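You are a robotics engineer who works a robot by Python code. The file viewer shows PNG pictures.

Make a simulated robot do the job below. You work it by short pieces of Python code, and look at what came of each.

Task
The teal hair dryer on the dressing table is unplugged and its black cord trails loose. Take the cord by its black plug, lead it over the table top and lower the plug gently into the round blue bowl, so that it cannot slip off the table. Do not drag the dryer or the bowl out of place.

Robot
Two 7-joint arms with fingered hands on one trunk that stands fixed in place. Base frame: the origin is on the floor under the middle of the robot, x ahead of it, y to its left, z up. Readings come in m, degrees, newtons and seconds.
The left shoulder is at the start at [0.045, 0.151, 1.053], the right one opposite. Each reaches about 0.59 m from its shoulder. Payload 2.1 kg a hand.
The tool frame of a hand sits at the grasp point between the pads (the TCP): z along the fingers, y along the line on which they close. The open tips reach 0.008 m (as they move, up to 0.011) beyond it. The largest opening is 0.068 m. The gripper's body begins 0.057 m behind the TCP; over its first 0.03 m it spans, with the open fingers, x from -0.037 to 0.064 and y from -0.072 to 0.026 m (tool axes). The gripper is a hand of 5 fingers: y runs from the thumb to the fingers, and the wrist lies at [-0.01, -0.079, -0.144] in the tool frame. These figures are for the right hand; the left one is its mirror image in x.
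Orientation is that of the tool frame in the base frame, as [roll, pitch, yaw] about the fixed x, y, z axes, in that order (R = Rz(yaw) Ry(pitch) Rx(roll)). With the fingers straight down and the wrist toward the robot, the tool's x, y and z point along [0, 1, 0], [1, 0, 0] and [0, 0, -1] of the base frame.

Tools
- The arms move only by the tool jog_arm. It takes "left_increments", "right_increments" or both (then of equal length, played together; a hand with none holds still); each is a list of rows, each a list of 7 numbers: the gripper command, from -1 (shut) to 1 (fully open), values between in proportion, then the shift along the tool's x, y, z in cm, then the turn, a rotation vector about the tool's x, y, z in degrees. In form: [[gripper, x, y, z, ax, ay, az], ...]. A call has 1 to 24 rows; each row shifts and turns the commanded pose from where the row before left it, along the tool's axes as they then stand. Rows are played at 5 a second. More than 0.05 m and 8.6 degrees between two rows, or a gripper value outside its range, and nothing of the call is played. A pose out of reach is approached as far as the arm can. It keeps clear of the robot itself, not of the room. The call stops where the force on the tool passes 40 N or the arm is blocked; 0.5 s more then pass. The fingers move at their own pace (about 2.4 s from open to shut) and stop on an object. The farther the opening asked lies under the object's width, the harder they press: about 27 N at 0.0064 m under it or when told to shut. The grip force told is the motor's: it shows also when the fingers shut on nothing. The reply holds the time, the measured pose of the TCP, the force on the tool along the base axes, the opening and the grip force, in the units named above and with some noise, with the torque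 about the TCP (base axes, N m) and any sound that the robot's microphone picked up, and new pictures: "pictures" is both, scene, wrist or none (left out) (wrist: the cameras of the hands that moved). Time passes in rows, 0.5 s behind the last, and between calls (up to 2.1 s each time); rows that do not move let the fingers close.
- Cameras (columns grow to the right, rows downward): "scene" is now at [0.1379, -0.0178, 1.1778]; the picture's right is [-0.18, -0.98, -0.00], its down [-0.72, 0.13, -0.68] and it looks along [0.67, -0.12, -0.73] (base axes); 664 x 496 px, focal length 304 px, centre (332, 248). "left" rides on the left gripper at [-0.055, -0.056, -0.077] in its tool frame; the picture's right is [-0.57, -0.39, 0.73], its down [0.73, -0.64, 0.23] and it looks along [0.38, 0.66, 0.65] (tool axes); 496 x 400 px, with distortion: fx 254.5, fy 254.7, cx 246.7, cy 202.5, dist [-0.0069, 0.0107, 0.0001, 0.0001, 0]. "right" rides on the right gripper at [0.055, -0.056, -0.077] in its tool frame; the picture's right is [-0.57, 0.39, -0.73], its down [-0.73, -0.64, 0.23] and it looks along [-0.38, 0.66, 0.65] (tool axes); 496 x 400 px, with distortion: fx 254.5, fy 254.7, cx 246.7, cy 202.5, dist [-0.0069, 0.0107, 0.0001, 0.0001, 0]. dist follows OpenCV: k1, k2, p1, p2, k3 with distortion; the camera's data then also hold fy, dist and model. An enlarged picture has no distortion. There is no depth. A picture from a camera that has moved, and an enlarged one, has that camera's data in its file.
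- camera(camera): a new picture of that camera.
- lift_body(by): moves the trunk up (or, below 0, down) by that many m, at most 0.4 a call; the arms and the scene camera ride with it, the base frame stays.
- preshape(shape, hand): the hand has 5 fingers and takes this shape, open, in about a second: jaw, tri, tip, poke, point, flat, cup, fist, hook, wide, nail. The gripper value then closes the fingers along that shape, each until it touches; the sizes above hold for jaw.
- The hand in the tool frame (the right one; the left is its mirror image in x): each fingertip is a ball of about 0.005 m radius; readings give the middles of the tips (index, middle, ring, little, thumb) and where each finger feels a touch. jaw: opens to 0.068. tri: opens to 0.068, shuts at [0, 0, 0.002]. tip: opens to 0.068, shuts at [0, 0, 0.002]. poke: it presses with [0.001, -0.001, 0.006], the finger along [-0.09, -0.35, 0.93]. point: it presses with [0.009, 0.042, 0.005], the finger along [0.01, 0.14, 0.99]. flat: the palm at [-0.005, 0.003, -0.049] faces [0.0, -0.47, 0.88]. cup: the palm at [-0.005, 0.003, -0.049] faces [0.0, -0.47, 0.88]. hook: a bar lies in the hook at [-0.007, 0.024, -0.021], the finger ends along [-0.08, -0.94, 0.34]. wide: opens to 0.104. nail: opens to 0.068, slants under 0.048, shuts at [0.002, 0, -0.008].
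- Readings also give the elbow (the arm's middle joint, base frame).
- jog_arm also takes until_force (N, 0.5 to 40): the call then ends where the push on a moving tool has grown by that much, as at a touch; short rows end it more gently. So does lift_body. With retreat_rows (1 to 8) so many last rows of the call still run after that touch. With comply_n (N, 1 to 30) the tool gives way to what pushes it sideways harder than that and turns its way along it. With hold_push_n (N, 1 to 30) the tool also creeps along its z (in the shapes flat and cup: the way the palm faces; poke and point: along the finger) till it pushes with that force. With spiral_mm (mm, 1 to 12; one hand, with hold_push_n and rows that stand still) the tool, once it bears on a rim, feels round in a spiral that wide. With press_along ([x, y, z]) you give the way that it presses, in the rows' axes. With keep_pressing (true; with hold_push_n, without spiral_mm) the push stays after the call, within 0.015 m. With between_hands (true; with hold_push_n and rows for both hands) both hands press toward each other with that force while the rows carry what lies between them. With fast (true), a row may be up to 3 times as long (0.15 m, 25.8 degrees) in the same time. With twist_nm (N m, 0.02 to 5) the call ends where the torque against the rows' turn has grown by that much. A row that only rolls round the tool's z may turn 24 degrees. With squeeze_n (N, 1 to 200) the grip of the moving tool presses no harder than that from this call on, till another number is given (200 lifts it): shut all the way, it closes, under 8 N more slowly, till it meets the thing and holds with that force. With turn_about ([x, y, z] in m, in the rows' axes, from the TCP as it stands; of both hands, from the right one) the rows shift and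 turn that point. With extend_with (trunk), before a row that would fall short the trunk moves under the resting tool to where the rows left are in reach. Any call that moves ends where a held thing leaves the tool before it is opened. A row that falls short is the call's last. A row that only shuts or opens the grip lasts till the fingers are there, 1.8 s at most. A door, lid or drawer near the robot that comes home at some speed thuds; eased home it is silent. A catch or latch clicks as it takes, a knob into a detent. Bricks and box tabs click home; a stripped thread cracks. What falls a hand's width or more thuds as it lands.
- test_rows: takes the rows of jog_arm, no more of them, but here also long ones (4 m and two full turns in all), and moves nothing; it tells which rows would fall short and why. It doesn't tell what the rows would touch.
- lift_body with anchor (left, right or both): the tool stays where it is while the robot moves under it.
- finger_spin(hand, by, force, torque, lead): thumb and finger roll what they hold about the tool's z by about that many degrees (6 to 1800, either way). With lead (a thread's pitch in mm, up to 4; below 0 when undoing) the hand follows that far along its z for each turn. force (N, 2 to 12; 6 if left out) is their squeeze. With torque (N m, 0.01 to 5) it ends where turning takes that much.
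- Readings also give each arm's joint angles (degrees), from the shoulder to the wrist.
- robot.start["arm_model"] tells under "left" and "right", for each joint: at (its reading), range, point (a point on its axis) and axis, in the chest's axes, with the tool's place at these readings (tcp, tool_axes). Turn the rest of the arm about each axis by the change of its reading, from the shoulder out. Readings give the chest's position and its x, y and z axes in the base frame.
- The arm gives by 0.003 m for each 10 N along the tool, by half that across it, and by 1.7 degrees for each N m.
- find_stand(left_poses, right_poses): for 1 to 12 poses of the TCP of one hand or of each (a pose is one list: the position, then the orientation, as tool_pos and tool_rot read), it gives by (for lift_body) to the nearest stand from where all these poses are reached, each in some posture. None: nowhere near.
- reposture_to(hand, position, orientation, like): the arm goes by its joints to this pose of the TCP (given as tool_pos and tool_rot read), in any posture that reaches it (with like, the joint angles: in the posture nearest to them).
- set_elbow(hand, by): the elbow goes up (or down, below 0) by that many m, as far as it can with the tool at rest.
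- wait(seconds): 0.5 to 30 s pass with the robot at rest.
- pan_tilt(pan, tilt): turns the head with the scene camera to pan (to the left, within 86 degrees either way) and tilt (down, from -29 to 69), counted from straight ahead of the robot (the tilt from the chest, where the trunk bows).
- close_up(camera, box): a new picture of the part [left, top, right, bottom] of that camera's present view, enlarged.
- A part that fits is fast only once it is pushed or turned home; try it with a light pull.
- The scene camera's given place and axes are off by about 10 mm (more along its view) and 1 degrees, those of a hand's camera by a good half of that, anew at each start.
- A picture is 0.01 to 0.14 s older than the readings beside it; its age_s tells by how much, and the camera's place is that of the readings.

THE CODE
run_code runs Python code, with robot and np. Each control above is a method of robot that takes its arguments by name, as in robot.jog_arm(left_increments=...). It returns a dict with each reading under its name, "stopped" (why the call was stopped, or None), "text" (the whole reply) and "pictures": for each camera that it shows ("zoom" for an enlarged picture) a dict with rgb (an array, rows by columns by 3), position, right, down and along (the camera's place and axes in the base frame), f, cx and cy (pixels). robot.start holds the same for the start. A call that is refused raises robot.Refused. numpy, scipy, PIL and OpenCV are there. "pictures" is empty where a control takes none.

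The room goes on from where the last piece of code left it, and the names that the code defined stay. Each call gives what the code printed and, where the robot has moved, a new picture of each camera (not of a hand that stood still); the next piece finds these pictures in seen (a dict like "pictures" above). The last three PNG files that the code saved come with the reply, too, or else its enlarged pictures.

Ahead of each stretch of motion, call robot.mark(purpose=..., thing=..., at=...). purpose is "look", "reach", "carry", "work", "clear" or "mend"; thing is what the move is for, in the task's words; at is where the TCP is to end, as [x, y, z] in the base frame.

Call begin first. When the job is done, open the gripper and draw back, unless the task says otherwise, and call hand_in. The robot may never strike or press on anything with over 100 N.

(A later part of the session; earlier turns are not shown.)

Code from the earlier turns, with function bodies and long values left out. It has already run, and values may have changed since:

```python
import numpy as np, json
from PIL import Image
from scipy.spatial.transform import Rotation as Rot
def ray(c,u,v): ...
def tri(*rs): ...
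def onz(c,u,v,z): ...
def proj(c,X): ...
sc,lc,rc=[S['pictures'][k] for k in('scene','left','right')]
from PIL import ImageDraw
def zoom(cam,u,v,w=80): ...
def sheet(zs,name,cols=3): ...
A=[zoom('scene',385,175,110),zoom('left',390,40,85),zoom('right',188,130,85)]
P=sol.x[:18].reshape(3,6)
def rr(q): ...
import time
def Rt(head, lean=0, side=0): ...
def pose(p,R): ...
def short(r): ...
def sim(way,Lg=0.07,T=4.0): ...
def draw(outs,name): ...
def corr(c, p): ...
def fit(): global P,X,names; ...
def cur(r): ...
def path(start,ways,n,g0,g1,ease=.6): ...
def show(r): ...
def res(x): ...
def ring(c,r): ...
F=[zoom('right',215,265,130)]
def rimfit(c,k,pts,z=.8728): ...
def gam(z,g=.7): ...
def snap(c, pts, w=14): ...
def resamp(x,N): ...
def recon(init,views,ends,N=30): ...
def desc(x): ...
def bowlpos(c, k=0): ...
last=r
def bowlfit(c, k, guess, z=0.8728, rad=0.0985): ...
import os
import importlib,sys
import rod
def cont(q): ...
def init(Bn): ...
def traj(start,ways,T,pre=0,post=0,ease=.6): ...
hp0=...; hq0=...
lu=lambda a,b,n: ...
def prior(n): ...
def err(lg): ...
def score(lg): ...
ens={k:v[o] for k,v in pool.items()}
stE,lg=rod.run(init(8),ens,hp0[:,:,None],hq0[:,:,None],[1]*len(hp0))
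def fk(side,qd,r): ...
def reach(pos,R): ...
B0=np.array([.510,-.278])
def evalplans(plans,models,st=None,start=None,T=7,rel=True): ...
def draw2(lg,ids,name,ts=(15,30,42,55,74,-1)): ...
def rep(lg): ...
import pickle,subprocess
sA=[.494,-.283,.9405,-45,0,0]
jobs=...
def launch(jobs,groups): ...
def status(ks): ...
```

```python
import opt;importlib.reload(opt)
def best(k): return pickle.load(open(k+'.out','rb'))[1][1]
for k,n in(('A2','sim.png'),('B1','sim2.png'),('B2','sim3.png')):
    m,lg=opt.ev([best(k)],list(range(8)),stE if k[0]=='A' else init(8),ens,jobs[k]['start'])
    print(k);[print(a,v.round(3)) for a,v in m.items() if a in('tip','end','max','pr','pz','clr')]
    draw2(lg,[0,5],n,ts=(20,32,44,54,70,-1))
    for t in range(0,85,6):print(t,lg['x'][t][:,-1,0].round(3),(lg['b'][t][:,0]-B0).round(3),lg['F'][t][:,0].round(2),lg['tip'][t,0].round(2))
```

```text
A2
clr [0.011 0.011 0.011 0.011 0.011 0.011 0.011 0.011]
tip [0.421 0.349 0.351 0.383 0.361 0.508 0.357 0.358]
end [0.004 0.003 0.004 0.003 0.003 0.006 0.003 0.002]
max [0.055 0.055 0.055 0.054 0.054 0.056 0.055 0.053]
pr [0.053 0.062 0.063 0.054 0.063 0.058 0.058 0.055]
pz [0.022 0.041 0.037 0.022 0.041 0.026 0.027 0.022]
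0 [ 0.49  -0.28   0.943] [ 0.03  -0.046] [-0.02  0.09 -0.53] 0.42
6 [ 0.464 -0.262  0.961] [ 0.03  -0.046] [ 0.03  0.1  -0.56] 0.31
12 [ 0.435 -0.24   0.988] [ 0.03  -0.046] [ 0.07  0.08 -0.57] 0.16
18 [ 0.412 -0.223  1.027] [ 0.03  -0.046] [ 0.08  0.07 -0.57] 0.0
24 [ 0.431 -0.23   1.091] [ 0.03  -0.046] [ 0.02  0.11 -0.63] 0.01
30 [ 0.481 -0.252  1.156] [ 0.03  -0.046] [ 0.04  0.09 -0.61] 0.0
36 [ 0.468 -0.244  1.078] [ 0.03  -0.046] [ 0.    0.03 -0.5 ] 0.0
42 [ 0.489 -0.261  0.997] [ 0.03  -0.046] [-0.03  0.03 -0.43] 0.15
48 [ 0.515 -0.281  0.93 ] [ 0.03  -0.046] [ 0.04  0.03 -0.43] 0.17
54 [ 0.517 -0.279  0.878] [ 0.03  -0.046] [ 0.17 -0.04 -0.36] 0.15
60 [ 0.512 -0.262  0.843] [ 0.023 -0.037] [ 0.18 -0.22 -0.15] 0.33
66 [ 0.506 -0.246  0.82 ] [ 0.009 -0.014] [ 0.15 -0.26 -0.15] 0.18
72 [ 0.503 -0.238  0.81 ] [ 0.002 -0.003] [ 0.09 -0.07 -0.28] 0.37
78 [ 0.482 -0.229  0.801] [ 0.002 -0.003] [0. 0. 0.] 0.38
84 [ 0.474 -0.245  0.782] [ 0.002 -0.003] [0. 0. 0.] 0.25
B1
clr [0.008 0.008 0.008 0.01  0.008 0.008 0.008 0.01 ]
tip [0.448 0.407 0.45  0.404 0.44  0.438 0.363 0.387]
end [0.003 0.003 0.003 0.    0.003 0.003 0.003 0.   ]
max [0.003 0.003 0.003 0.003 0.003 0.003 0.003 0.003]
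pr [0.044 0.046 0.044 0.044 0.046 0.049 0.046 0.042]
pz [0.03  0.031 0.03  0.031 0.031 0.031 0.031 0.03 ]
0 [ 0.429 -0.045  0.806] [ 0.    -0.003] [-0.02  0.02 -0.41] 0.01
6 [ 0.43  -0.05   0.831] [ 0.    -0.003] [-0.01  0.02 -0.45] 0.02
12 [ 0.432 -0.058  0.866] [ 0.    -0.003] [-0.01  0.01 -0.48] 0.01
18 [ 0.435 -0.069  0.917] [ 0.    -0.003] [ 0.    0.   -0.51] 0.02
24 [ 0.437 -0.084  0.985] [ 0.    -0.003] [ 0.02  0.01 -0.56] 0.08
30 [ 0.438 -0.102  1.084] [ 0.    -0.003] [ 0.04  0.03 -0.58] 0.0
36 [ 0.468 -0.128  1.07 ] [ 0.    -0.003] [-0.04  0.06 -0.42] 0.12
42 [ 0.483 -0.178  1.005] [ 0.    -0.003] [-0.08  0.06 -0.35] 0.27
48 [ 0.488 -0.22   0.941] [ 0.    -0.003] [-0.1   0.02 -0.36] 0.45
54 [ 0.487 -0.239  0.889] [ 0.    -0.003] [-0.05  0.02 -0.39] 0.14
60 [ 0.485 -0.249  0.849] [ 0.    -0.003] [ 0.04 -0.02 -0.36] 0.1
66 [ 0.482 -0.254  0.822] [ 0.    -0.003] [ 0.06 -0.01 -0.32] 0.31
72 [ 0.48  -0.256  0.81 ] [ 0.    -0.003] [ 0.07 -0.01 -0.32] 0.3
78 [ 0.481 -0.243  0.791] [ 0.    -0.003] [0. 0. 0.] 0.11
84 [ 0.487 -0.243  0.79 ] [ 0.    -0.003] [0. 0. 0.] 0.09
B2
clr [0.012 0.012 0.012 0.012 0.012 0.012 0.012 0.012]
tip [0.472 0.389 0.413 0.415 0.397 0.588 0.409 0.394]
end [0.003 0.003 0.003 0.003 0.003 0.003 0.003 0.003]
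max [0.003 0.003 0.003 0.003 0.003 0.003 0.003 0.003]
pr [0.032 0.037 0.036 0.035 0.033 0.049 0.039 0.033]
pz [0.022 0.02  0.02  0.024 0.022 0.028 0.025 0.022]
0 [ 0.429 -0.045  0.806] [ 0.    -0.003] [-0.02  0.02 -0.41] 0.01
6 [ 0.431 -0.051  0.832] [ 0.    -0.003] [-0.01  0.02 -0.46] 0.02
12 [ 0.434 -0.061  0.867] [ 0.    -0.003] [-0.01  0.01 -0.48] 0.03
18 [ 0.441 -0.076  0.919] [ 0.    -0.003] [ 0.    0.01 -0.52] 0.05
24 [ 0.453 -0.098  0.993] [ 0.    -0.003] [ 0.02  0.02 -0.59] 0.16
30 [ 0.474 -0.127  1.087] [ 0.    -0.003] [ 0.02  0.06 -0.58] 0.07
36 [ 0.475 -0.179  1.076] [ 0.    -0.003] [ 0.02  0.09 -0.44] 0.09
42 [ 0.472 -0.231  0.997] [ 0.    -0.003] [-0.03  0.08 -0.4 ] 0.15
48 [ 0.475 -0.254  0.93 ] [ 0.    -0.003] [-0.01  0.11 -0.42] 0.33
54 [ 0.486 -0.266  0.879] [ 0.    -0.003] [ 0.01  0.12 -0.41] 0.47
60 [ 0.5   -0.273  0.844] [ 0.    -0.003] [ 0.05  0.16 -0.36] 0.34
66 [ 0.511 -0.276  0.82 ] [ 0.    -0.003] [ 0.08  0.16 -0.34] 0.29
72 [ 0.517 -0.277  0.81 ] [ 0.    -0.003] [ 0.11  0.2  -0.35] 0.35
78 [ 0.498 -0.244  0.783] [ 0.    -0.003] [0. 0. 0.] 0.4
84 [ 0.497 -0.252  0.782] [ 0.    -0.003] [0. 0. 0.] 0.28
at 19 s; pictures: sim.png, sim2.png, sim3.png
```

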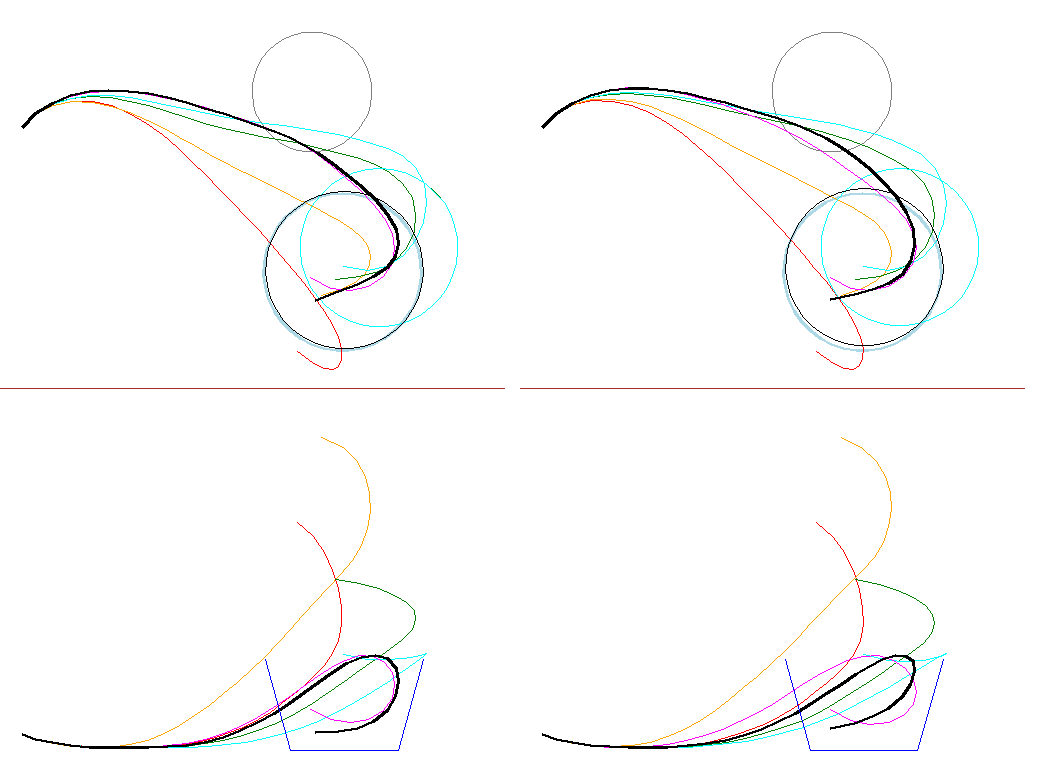

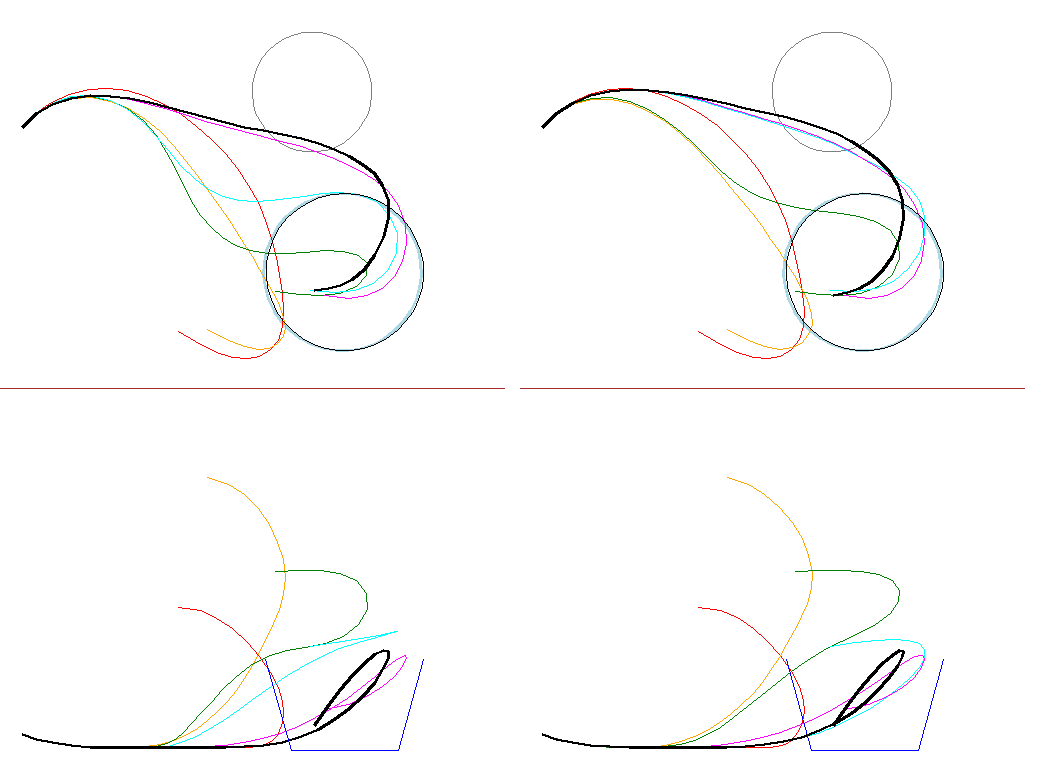

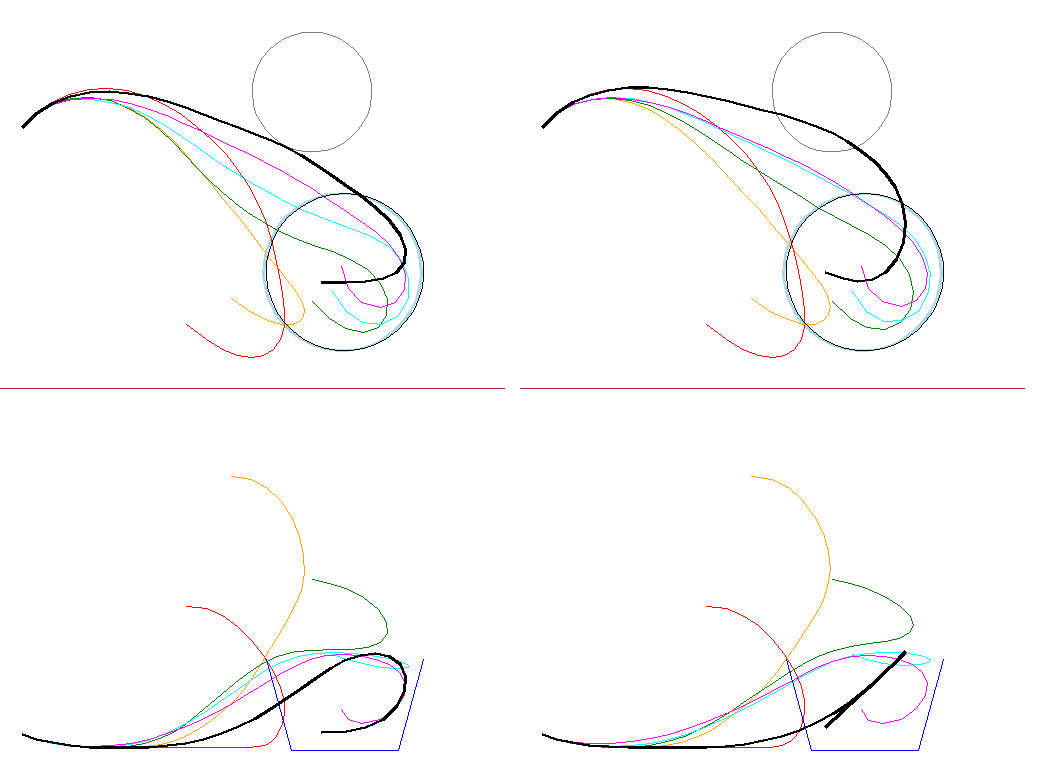

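```python
print('mirror base',rimfit(A[0],0,[(140,225),(160,180),(230,140),(300,130),(440,155),(490,190),(170,290),(240,325),(340,338)],z=.787))
print('mirror pivots',tri(ray(corr(sc,P[0]),329,67),ray(corr(rc,P[2]),223,8)),tri(ray(corr(sc,P[0]),464,57),ray(corr(rc,P[2]),297,133)))
ens=dict(EI=np.array([.0008,.0012,.002,.0009,.0028,.0007,.0015,.001]),GJ=np.array([.0007,.0006,.0017,.0006,.0015,.0005,.001,.001]),al=np.array([1,.9,1,.5,.8,1,.6,1.]),w=np.array([.35,.36,.5,.4,.5,.31,.3,.25]),Wp=np.array([.38,.37,.33,.36,.39,.37,.39,.4]),
 mc=np.array([.56,.73,.66,.6,.68,.9,.5,.7]),mt=np.array([.49,.62,.45,.57,.54,.8,.6,.6]),mb=np.array([.37,.28,.4,.27,.4,.27,.45,.3]),Wb=np.array([.36,.52,.6,.45,.75,.38,.45,.45]),dm=np.full(8,3.),cp=np.array([.22,.28,.5,.25,.6,.2,.4,.25]))
stE,lg=rod.run(init(8),ens,hp0[:,:,None],hq0[:,:,None],[1]*len(hp0));E_=np.array(err(lg))
for i in range(8):print(E_[:,i].round(3),lg['b'][-1][:,i].round(3),lg['F'][-20:,:,i].mean(0).round(2),Rot.from_quat(lg['q'][-1][:,i]).as_euler('ZYX',degrees=True).round())
stE['b'][:]=np.array([[.548],[-.326]])
pickle.dump(dict(stE=stE,st0=init(8),ens=ens),open('m.pkl','wb'))
s=open('opt.py').read()
s=s.replace("for dz in(0,.05,.1,.15,.2,.25)","for dz in(0,)")
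s=s.replace("    P=lambda v","""    LH=np.array([[.383,.02,1.16,.03],[.307,.015,1.16,.015],[.289,-.04,1.23,.025],[.33,.02,1.23,.04],[.267,.025,1.295,.045]])
    m['lh']=(np.linalg.norm(SS[:,:,:,None]-LH[:,:3].T[None,:,None,:,None],axis=1)-SP[:,3,None,None]-LH[:,3,None]).min((0,1,2))
    m['mir']=np.maximum(np.hypot(x[:,0]-.738,x[:,1]+.235)-.07,x[:,2]-.795).min((0,1))
    P=lambda v""")
s=s.replace("+.5*m['len']","+1.0*m['len']+40*P(.05-m['lh'])+25*P(.02-m['mir'])").replace("60*P(m['pr']-.045)","40*P(m['pr']-.055)").replace("96","64").replace("[:14]","[:11]").replace("14.5/np.arange(1,15)","11.5/np.arange(1,12)")
open('opt.py','w').write(s)
jobs={
'C1':dict(st='stE',start=sA,models=[0,2,3,6],it=20,sg=.7,mu=[[.45,-.22,1.02,-35,15,0],[.50,-.23,1.13,-5,40,0],[.50,-.26,1.05,5,35,0],[.515,-.284,.91,-10,5,-10],[.503,-.24,.81,-30,-5,0]]),
'C2':dict(st='stE',start=sA,models=[0,2,3,6],it=20,sg=.7,mu=[[.46,-.2,1.02,-35,15,0],[.53,-.2,1.12,-20,40,0],[.53,-.26,1.03,-25,30,0],[.52,-.29,.91,-35,10,-5],[.515,-.25,.81,-55,0,5]]),
}
procs=launch(jobs,[['C1'],['C2']]);time.sleep(90);status(jobs);print(open('C1.log').read())
```

```text
mirror base (array([ 0.7264, -0.2313,  0.0717]), np.float64(0.0015194280598325172))
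mirror pivots (array([ 0.7354, -0.11  ,  1.0062]), [np.float64(0.00010758605931453618), np.float64(0.00010758605931448324)]) (array([ 0.7328, -0.3589,  1.0085]), [np.float64(0.002171637148012703), np.float64(0.0021716371480126014)])
[0.003 0.01  0.009 0.004] [ 0.542 -0.325] [-0.06  0.12 -0.46] [ 44. -24.   2.]
[0.003 0.011 0.009 0.005] [ 0.543 -0.328] [-0.06  0.13 -0.45] [ 44. -24.   2.]
[0.003 0.012 0.007 0.01 ] [ 0.541 -0.333] [-0.08  0.24 -0.48] [ 43. -24.   3.]
[0.003 0.015 0.015 0.001] [ 0.545 -0.325] [-0.07  0.09 -0.43] [ 44. -25.   1.]
[0.004 0.009 0.008 0.007] [ 0.539 -0.324] [-0.11  0.26 -0.49] [ 42. -24.   4.]
[0.003 0.015 0.014 0.008] [ 0.545 -0.332] [-0.04  0.1  -0.46] [ 44. -24.   1.]
[0.004 0.009 0.009 0.007] [ 0.539 -0.321] [-0.08  0.16 -0.42] [ 43. -22.   2.]
[0.003 0.013 0.008 0.013] [ 0.543 -0.336] [-0.05  0.14 -0.47] [ 44. -23.   2.]
C1 7 1.03 1.03 1.36 {'reach': array([0.401, 0.401, 0.401, 0.401]), 'clr': array([0.01, 0.01, 0.01, 0.01]), 'cc': array([0.042, 0.042, 0.042, 0.041]), 'tip': array([0.575, 0.546, 0.564, 0.491], dtype=float32), 'end': array([0.002, 0.002, 0.003, 0.001]), 'max': array([0.062, 0.061, 0.061, 0.062]), 'minx': array([0.461, 0.467, 0.458, 0.46 ], dtype=float32), 'pr': array([0.058, 0.059, 0.059, 0.06 ], dtype=float32), 'pz': array([0.025, 0.025, 0.023, 0.026], dtype=float32), 'len': array([0.65, 0.65, 0.65, 0.65]), 'lh': array([0.074, 0.074, 0.074, 0.074]), 'mir': array([0.028, 0.017, 0.014, 0.013], dtype=float32), 'cost': array([0.948, 0.987, 1.127, 1.043])}
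[[  0.44   -0.214   1.002 -60.933   3.824  -5.187]
 [  0.473  -0.233   1.125 -23.595  28.825   8.891]
 [  0.488  -0.262   1.09  -11.452  35.607  -2.211]
 [  0.495  -0.297   0.886 -21.269  10.972 -16.078]
 [  0.481  -0.25    0.81  -11.982 -12.939  17.275]]
C2 7 1.17 1.31 1.57 {'reach': array([0.401, 0.401, 0.401, 0.401]), 'clr': array([0.013, 0.011, 0.013, 0.012]), 'cc': array([0.042, 0.042, 0.042, 0.041]), 'tip': array([0.663, 0.648, 0.577, 0.683], dtype=float32), 'end': array([0.004, 0.007, 0.005, 0.006]), 'max': array([0.062, 0.061, 0.062, 0.062]), 'minx': array([0.465, 0.474, 0.463, 0.467], dtype=float32), 'pr': array([0.059, 0.059, 0.06 , 0.059], dtype=float32), 'pz': array([0.025, 0.025, 0.023, 0.025], dtype=float32), 'len': array([0.614, 0.614, 0.614, 0.614]), 'lh': array([0.065, 0.065, 0.065, 0.065]), 'mir': array([0.018, 0.018, 0.018, 0.016], dtype=float32), 'cost': array([1.125, 1.173, 1.068, 1.312])}
[[  0.469  -0.197   1.009 -55.407   9.618   1.268]
 [  0.498  -0.206   1.119 -22.498  34.15   -2.289]
 [  0.52   -0.251   1.052 -32.647  30.788  -4.875]
 [  0.514  -0.287   0.916 -42.547  15.312  -4.963]
 [  0.484  -0.246   0.81  -25.378 -14.088  11.888]]
at 19 s; pictures: none, as the robot has not moved
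```

```python
time.sleep(115)
```

```text
at 19 s; pictures: none, as the robot has not moved
```

```python
time.sleep(85);status(jobs);importlib.reload(opt)
for k,n in(('C1','sim.png'),('C2','sim2.png')):
    m,lg=opt.ev([best(k)],list(range(8)),stE,ens,sA)
    print(k);[print(a,v.round(3)) for a,v in m.items() if a in('tip','end','max','pr','pz','clr','mir')]
    draw2(lg,[0,3,4],n,ts=(20,32,44,54,70,-1))
```

```text
C1 19 0.93 0.94 1.0 {'reach': array([0.401, 0.401, 0.401, 0.401]), 'clr': array([0.01 , 0.009, 0.01 , 0.009]), 'cc': array([0.042, 0.042, 0.042, 0.041]), 'tip': array([0.552, 0.586, 0.567, 0.519], dtype=float32), 'end': array([0.001, 0.002, 0.001, 0.001]), 'max': array([0.062, 0.061, 0.061, 0.062]), 'minx': array([0.459, 0.465, 0.456, 0.459], dtype=float32), 'pr': array([0.059, 0.059, 0.06 , 0.06 ], dtype=float32), 'pz': array([0.025, 0.025, 0.023, 0.025], dtype=float32), 'len': array([0.619, 0.619, 0.619, 0.619]), 'lh': array([0.087, 0.087, 0.087, 0.087]), 'mir': array([0.027, 0.021, 0.019, 0.016], dtype=float32), 'cost': array([0.856, 0.94 , 0.957, 0.965])}
[[  0.446  -0.224   1.009 -53.305   2.45   -0.734]
 [  0.472  -0.236   1.123 -24.794  26.019   4.308]
 [  0.477  -0.259   1.088 -15.212  33.017  -6.813]
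 [  0.497  -0.3     0.885 -23.434   8.275 -20.518]
 [  0.476  -0.254   0.81  -14.626 -12.295  17.363]]
C2 19 0.96 0.96 1.05 {'reach': array([0.412, 0.412, 0.412, 0.412]), 'clr': array([0.01 , 0.008, 0.01 , 0.009]), 'cc': array([0.042, 0.042, 0.042, 0.041]), 'tip': array([0.543, 0.628, 0.58 , 0.546], dtype=float32), 'end': array([0.002, 0.002, 0.001, 0.001]), 'max': array([0.062, 0.061, 0.061, 0.062]), 'minx': array([0.459, 0.467, 0.457, 0.46 ], dtype=float32), 'pr': array([0.059, 0.059, 0.06 , 0.06 ], dtype=float32), 'pz': array([0.025, 0.025, 0.024, 0.025], dtype=float32), 'len': array([0.623, 0.623, 0.623, 0.623]), 'lh': array([0.069, 0.069, 0.069, 0.069]), 'mir': array([0.026, 0.021, 0.022, 0.017], dtype=float32), 'cost': array([0.864, 1.018, 0.972, 0.984])}
[[  0.455  -0.209   1.002 -57.345  11.496   0.126]
 [  0.505  -0.219   1.118 -33.975  34.26   -9.439]
 [  0.513  -0.254   1.033 -43.123  29.314  -6.345]
 [  0.517  -0.305   0.908 -37.233  12.71  -21.507]
 [  0.474  -0.253   0.81  -22.387 -12.359  13.904]]
Traceback (most recent call last):
  File "code38", line 1, in <module>
    time.sleep(85);status(jobs);importlib.reload(opt)
                                ~~~~~~~~~~~~~~~~^^^^^
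ImportError: module opt not in sys.modules
at 19 s; pictures: none, as the robot has not moved
```

```python
import types
opt=types.ModuleType('opt');sys.path.insert(0,os.getcwd());exec(open('opt.py').read(),opt.__dict__)
hand=np.array([[.452,-.218,1.005,-45,12,0],[.485,-.23,1.125,-25,33,0],[.495,-.262,1.06,-20,30,-5],[.503,-.30,.895,-22,8,-12],[.478,-.254,.81,-22,-8,5]])
hand2=np.array([[.452,-.218,1.005,-45,12,0],[.485,-.23,1.13,-25,35,0],[.50,-.262,1.06,-20,32,0],[.508,-.295,.895,-20,10,0],[.48,-.25,.81,-20,-8,0]])
m,lg=opt.ev([best('C1'),hand,hand2],list(range(8)),stE,ens,sA)
[print(a,v.reshape(3,8).round(3)) for a,v in m.items() if a in('tip','end','max','pr','pz','clr','mir')]
for j,n in enumerate(('sim.png','sim2.png','sim3.png')):draw2(lg,[8*j,8*j+3,8*j+4],n,ts=(20,32,44,54,70,-1))
for t in range(0,85,4):print(t,lg['x'][t][:,-1,8].round(3),(lg['b'][t][:,8]-B0).round(3),lg['F'][t][:,8].round(2),lg['F'][t][:,12].round(2),lg['tip'][t,8].round(2))
def W(pl): return [(w[:3],Rt(*w[3:])) for w in pl]
for pl in(best('C1'),hand,hand2):print(robot.test_rows(right_increments=path(cur(last),W(pl),24,-1,-1,0))['text'])
```

```text
clr [[0.01  0.01  0.009 0.01  0.008 0.01  0.009 0.01 ]
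 [0.006 0.007 0.005 0.007 0.004 0.007 0.005 0.007]
 [0.008 0.008 0.006 0.008 0.005 0.008 0.006 0.008]]
tip [[0.552 0.49  0.586 0.567 0.562 0.534 0.519 0.656]
 [0.521 0.469 0.83  0.585 0.751 0.507 0.577 0.656]
 [0.455 0.432 0.78  0.597 0.709 0.473 0.577 0.656]]
end [[0.001 0.002 0.002 0.001 0.004 0.002 0.001 0.002]
 [0.005 0.006 0.006 0.004 0.007 0.004 0.006 0.005]
 [0.005 0.005 0.005 0.005 0.006 0.005 0.005 0.005]]
max [[0.062 0.061 0.061 0.061 0.062 0.063 0.062 0.066]
 [0.062 0.061 0.061 0.062 0.062 0.063 0.062 0.066]
 [0.062 0.061 0.061 0.062 0.062 0.063 0.062 0.066]]
pr [[0.059 0.059 0.059 0.06  0.06  0.058 0.06  0.059]
 [0.059 0.059 0.059 0.059 0.061 0.059 0.061 0.059]
 [0.059 0.059 0.06  0.063 0.063 0.059 0.062 0.059]]
pz [[0.025 0.023 0.025 0.023 0.026 0.025 0.025 0.025]
 [0.025 0.022 0.025 0.022 0.031 0.025 0.032 0.024]
 [0.023 0.022 0.028 0.037 0.039 0.023 0.037 0.023]]
mir [[ 0.027  0.023  0.021  0.019  0.014  0.042  0.016  0.027]
 [ 0.017  0.015  0.014  0.01   0.005  0.028  0.     0.022]
 [ 0.     0.001  0.006 -0.009 -0.008  0.019 -0.01   0.015]]
0 [ 0.492 -0.28   0.942] [ 0.038 -0.048] [-0.02  0.08 -0.48] [-0.04  0.21 -0.5 ] 0.03
4 [ 0.482 -0.266  0.95 ] [ 0.038 -0.048] [-0.    0.08 -0.51] [-0.02  0.2  -0.56] 0.21
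8 [ 0.472 -0.251  0.96 ] [ 0.038 -0.048] [ 0.01  0.07 -0.52] [ 0.01  0.17 -0.6 ] 0.19
12 [ 0.461 -0.234  0.974] [ 0.038 -0.048] [ 0.02  0.06 -0.53] [ 0.04  0.15 -0.65] 0.14
16 [ 0.453 -0.22   0.994] [ 0.038 -0.048] [ 0.03  0.06 -0.55] [ 0.07  0.15 -0.68] 0.11
20 [ 0.454 -0.218  1.024] [ 0.038 -0.048] [ 0.03  0.07 -0.59] [ 0.06  0.17 -0.76] 0.21
24 [ 0.465 -0.221  1.074] [ 0.038 -0.048] [ 0.    0.1  -0.63] [ 0.    0.23 -0.85] 0.49
28 [ 0.48  -0.227  1.119] [ 0.038 -0.048] [ 0.01  0.08 -0.58] [ 0.07  0.17 -0.75] 0.0
32 [ 0.49  -0.242  1.106] [ 0.038 -0.048] [ 0.01  0.09 -0.48] [ 0.08  0.19 -0.63] 0.0
36 [ 0.496 -0.266  1.049] [ 0.038 -0.048] [-0.02  0.05 -0.45] [ 0.    0.15 -0.54] 0.18
40 [ 0.499 -0.282  0.998] [ 0.038 -0.048] [-0.04  0.05 -0.41] [ 0.    0.17 -0.46] 0.39
44 [ 0.502 -0.294  0.95 ] [ 0.038 -0.048] [-0.04  0.06 -0.4 ] [ 0.05  0.19 -0.42] 0.39
48 [ 0.503 -0.299  0.909] [ 0.038 -0.048] [-0.    0.07 -0.4 ] [ 0.12  0.2  -0.37] 0.42
52 [ 0.502 -0.298  0.878] [ 0.038 -0.048] [ 0.03  0.07 -0.38] [ 0.21  0.2  -0.29] 0.44
56 [ 0.496 -0.288  0.854] [ 0.038 -0.048] [ 0.15 -0.07 -0.26] [ 0.33 -0.   -0.11] 0.44
60 [ 0.49  -0.276  0.836] [ 0.024 -0.033] [ 0.22 -0.18 -0.18] [ 0.46 -0.31  0.01] 0.45
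64 [ 0.484 -0.266  0.823] [ 0.012 -0.02 ] [ 0.21 -0.2  -0.19] [ 0.45 -0.35  0.02] 0.39
68 [ 0.479 -0.256  0.812] [ 0.003 -0.009] [ 0.2  -0.2  -0.19] [ 0.43 -0.37  0.01] 0.42
72 [ 0.478 -0.254  0.81 ] [ 0.    -0.005] [ 0.11 -0.07 -0.29] [ 0.31 -0.2  -0.09] 0.52
76 [ 0.462 -0.256  0.792] [ 0.    -0.005] [0. 0. 0.] [0. 0. 0.] 0.41
80 [ 0.459 -0.256  0.785] [ 0.    -0.005] [0. 0. 0.] [0. 0. 0.] 0.3
84 [ 0.459 -0.254  0.784] [ 0.    -0.005] [0. 0. 0.] [0. 0. 0.] 0.28
every row is in reach
right fingertips at the last pose, as now bent (base frame): [[0.489, -0.25, 0.805], [0.484, -0.26, 0.803], [0.474, -0.282, 0.845], [0.472, -0.29, 0.845], [0.46, -0.249, 0.81]]
every row is in reach
right fingertips at the last pose, as now bent (base frame): [[0.491, -0.252, 0.804], [0.486, -0.262, 0.805], [0.474, -0.273, 0.85], [0.471, -0.281, 0.852], [0.463, -0.247, 0.809]]
every row is in reach
right fingertips at the last pose, as now bent (base frame): [[0.492, -0.248, 0.804], [0.488, -0.258, 0.805], [0.478, -0.266, 0.851], [0.475, -0.273, 0.854], [0.464, -0.244, 0.808]]
at 19 s; pictures: scene, sim.png, sim2.png, sim3.png
```

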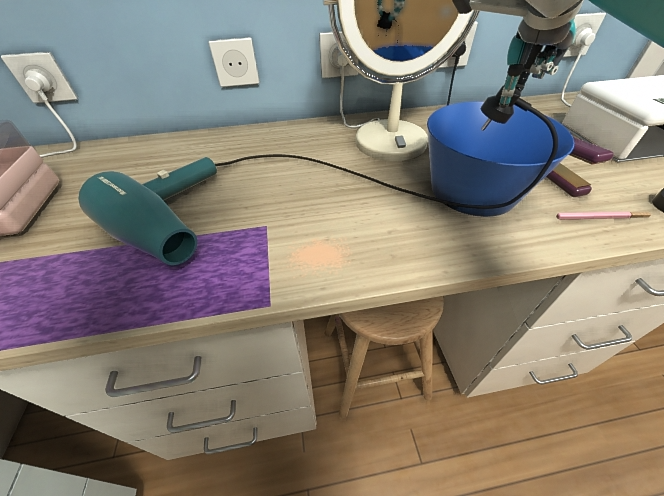

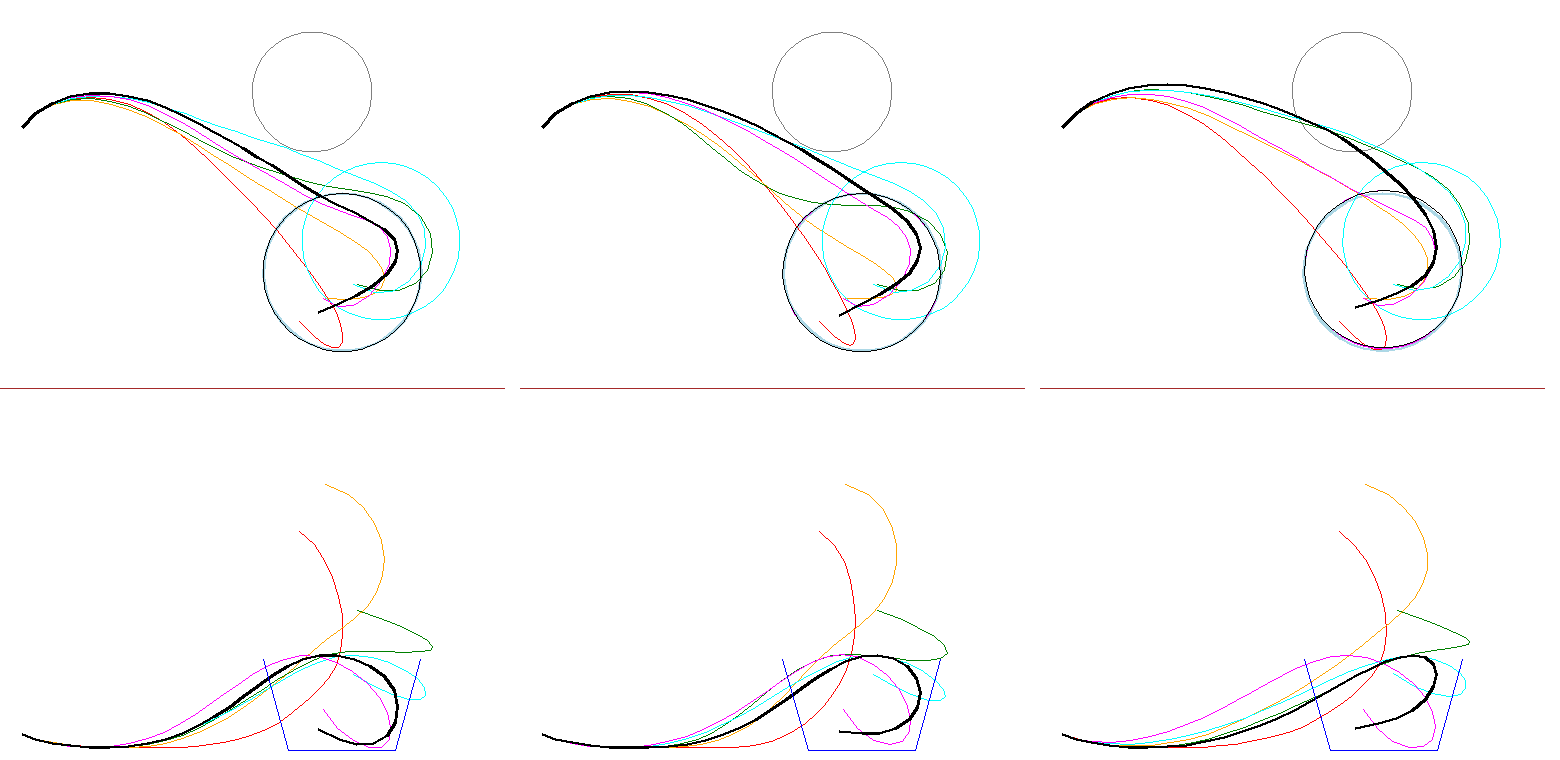

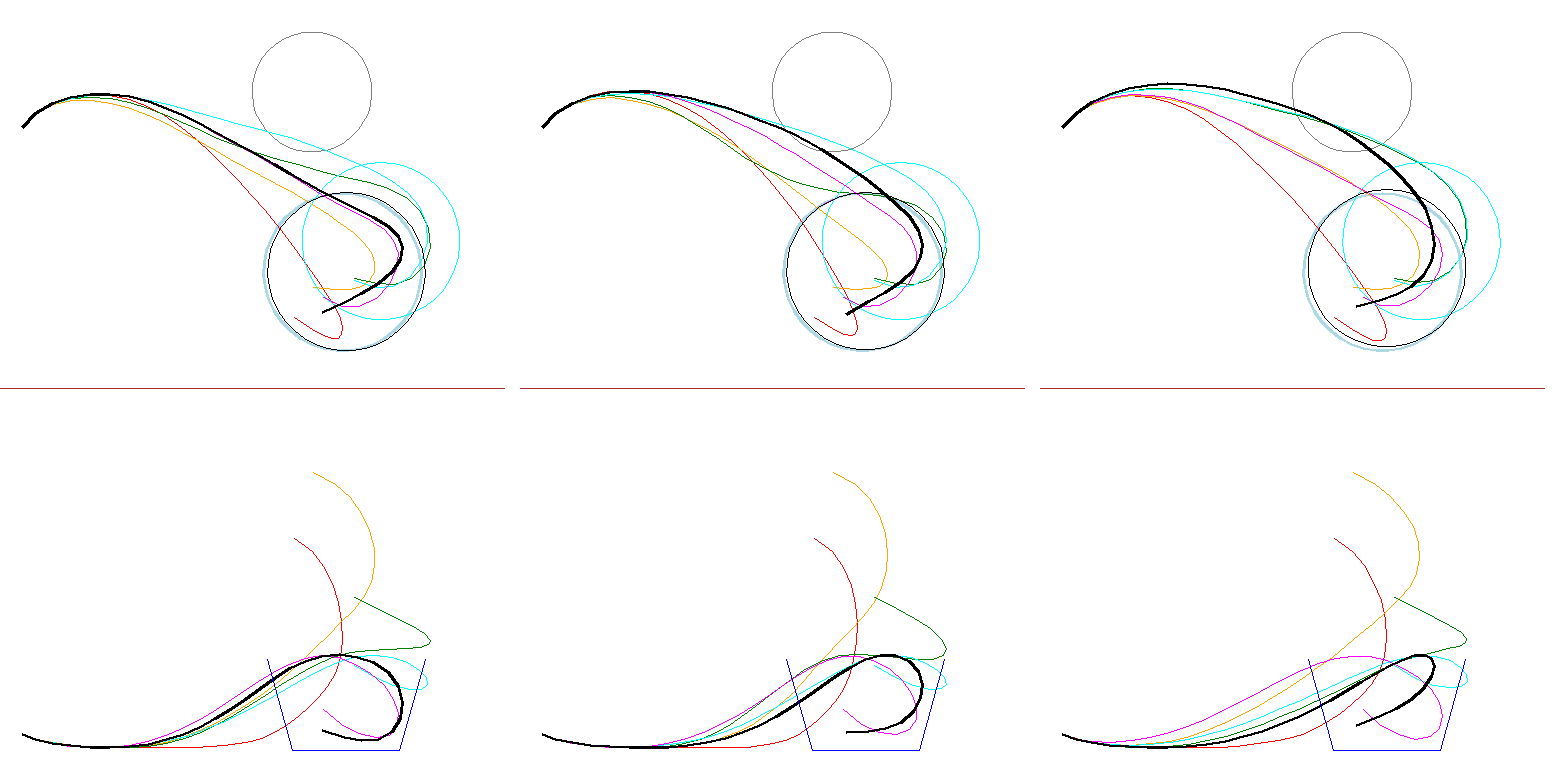

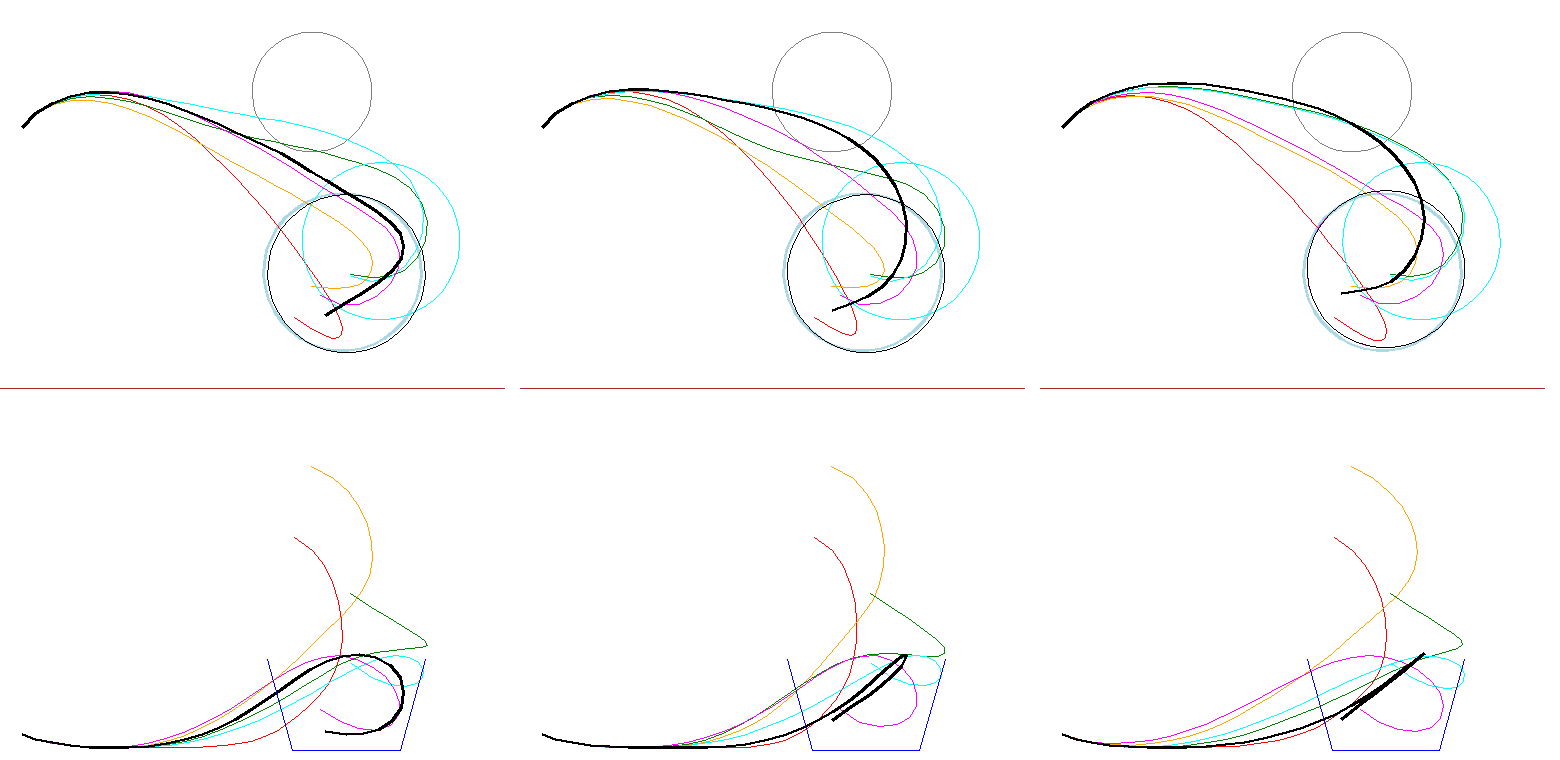

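```python
seg1=np.array([[.447,-.212,1.0,-46,11,0],[.453,-.21,1.08,-37,23,0],[.482,-.23,1.135,-25,33,0]])
rows=path(cur(last),W(seg1),16,-1,-1,.5)
t=robot.test_rows(right_increments=rows)['text'];print(t)
if t.startswith('every'):
    robot.mark(purpose='mend',thing='black cord caught on the blue bowl',at=[.482,-.23,1.135])
    last=robot.jog_arm(right_increments=rows);show(last)
```

```text
every row is in reach
right fingertips at the last pose, as now bent (base frame): [[0.494, -0.229, 1.137], [0.488, -0.238, 1.137], [0.451, -0.233, 1.168], [0.447, -0.239, 1.17], [0.47, -0.224, 1.123]]
time_s: 23.1
right_tool_pos: [0.4807, -0.2297, 1.1346]
right_tool_rot: [146.9, 0.1, 64.8]
right_contact_force: [-0.9, 0.0, -0.5]
right_torque: [0.05, 0.01, 0.01]
right_gripper_width: 0.0133
right_gripper_force: 12.1
right_shape: tri
right_fingertips: [[0.0068, 0.0105, 0.0018], [-0.0032, 0.0091, 0.0017], [-0.0157, -0.0031, -0.0433], [-0.0243, -0.0033, -0.0461], [0.0017, -0.0179, 0.0016]]
right_touch: [[0.0071, 0.0084, 0.0031], [-0.0021, 0.0068, 0.0027], -, -, [0.0022, -0.0159, 0.0025]]
right_joint angles: [142.9, 34.8, -92.1, 65.2, 57.4, -80.6, 48.0]
right_elbow: [0.2002, -0.2526, 1.0872]
right joints allow a turn about the tool's z of: [40.0, -60.0]
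trunk travel left (down, up): [-0.2, 0.704]
chest position: [0.0432, -0.0021, 0.9609]
chest axes: [[0.985, 0.0002, -0.1725], [0.0, 1.0, 0.0011], [0.1725, -0.0011, 0.985]]
head pan, tilt: [-10.2, 46.8]
at 23 s; pictures: scene, right
```

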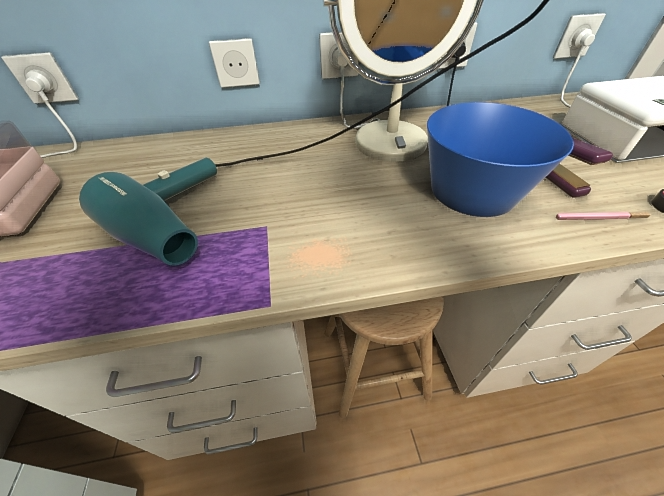

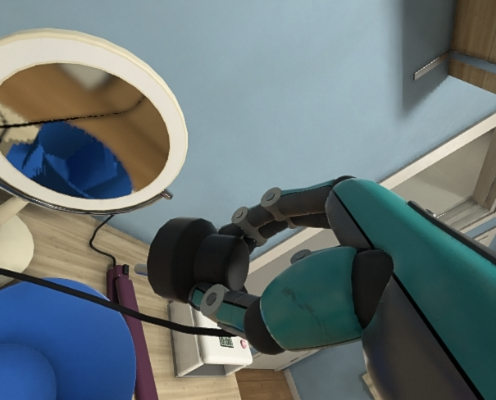

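```python
sc5,rc5=robot.camera(camera='scene')['pictures']['scene'],robot.camera(camera='right')['pictures']['right'];lc5=robot.camera(camera='left')['pictures']['left']
print(bowlfit(sc5,0,[.545,-.325]))
hp1,hq1=traj((np.array([.494,-.283,.9405]),Rt(-45)),W(seg1),3.2,0,.5)
if hq1[0]@hq0[-1]<0:hq1=-hq1
st5,lg=rod.run(stE,ens,hp1[:,:,None],hq1[:,:,None],[1]*len(hp1))
print(Rot.from_quat(lg['q'][-1].T).as_euler('ZYX',degrees=True).round())
def over(c,k,xs_,sc_=1):
    im=Image.fromarray(c['rgb']).copy();d=ImageDraw.Draw(im)
    for i in range(xs_.shape[2]):
        q=xs_[:,:,i].T;cc=corr(c,P[k]);q=q[(q-cc['position'])@cc['along']>.03]
        d.line([tuple(a) for a in proj(cc,q)],fill=['red','orange','yellow','lime','cyan','magenta','white','pink'][i%8])
    return {'rgb':np.array(im)}
sheet([over(sc5,0,st5['x']),over(rc5,2,st5['x'])],'b0.png',2);sheet([lc5,over(lc5,1,st5['x'])],'b1.png',2)
K1=zoom('right',205,265,160);sheet([gam(K1,.55),gam(F[0],.55)],'b2.png',2)
```

```text
(array([ 0.5479, -0.3226]), 62)
[[ 86. -30. -37.]
 [ 86. -30. -37.]
 [ 85. -30. -35.]
 [ 87. -31. -38.]
 [ 85. -31. -35.]
 [ 86. -30. -37.]
 [ 84. -28. -36.]
 [ 85. -29. -36.]]
at 23 s; pictures: b0.png, b1.png, b2.png
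```

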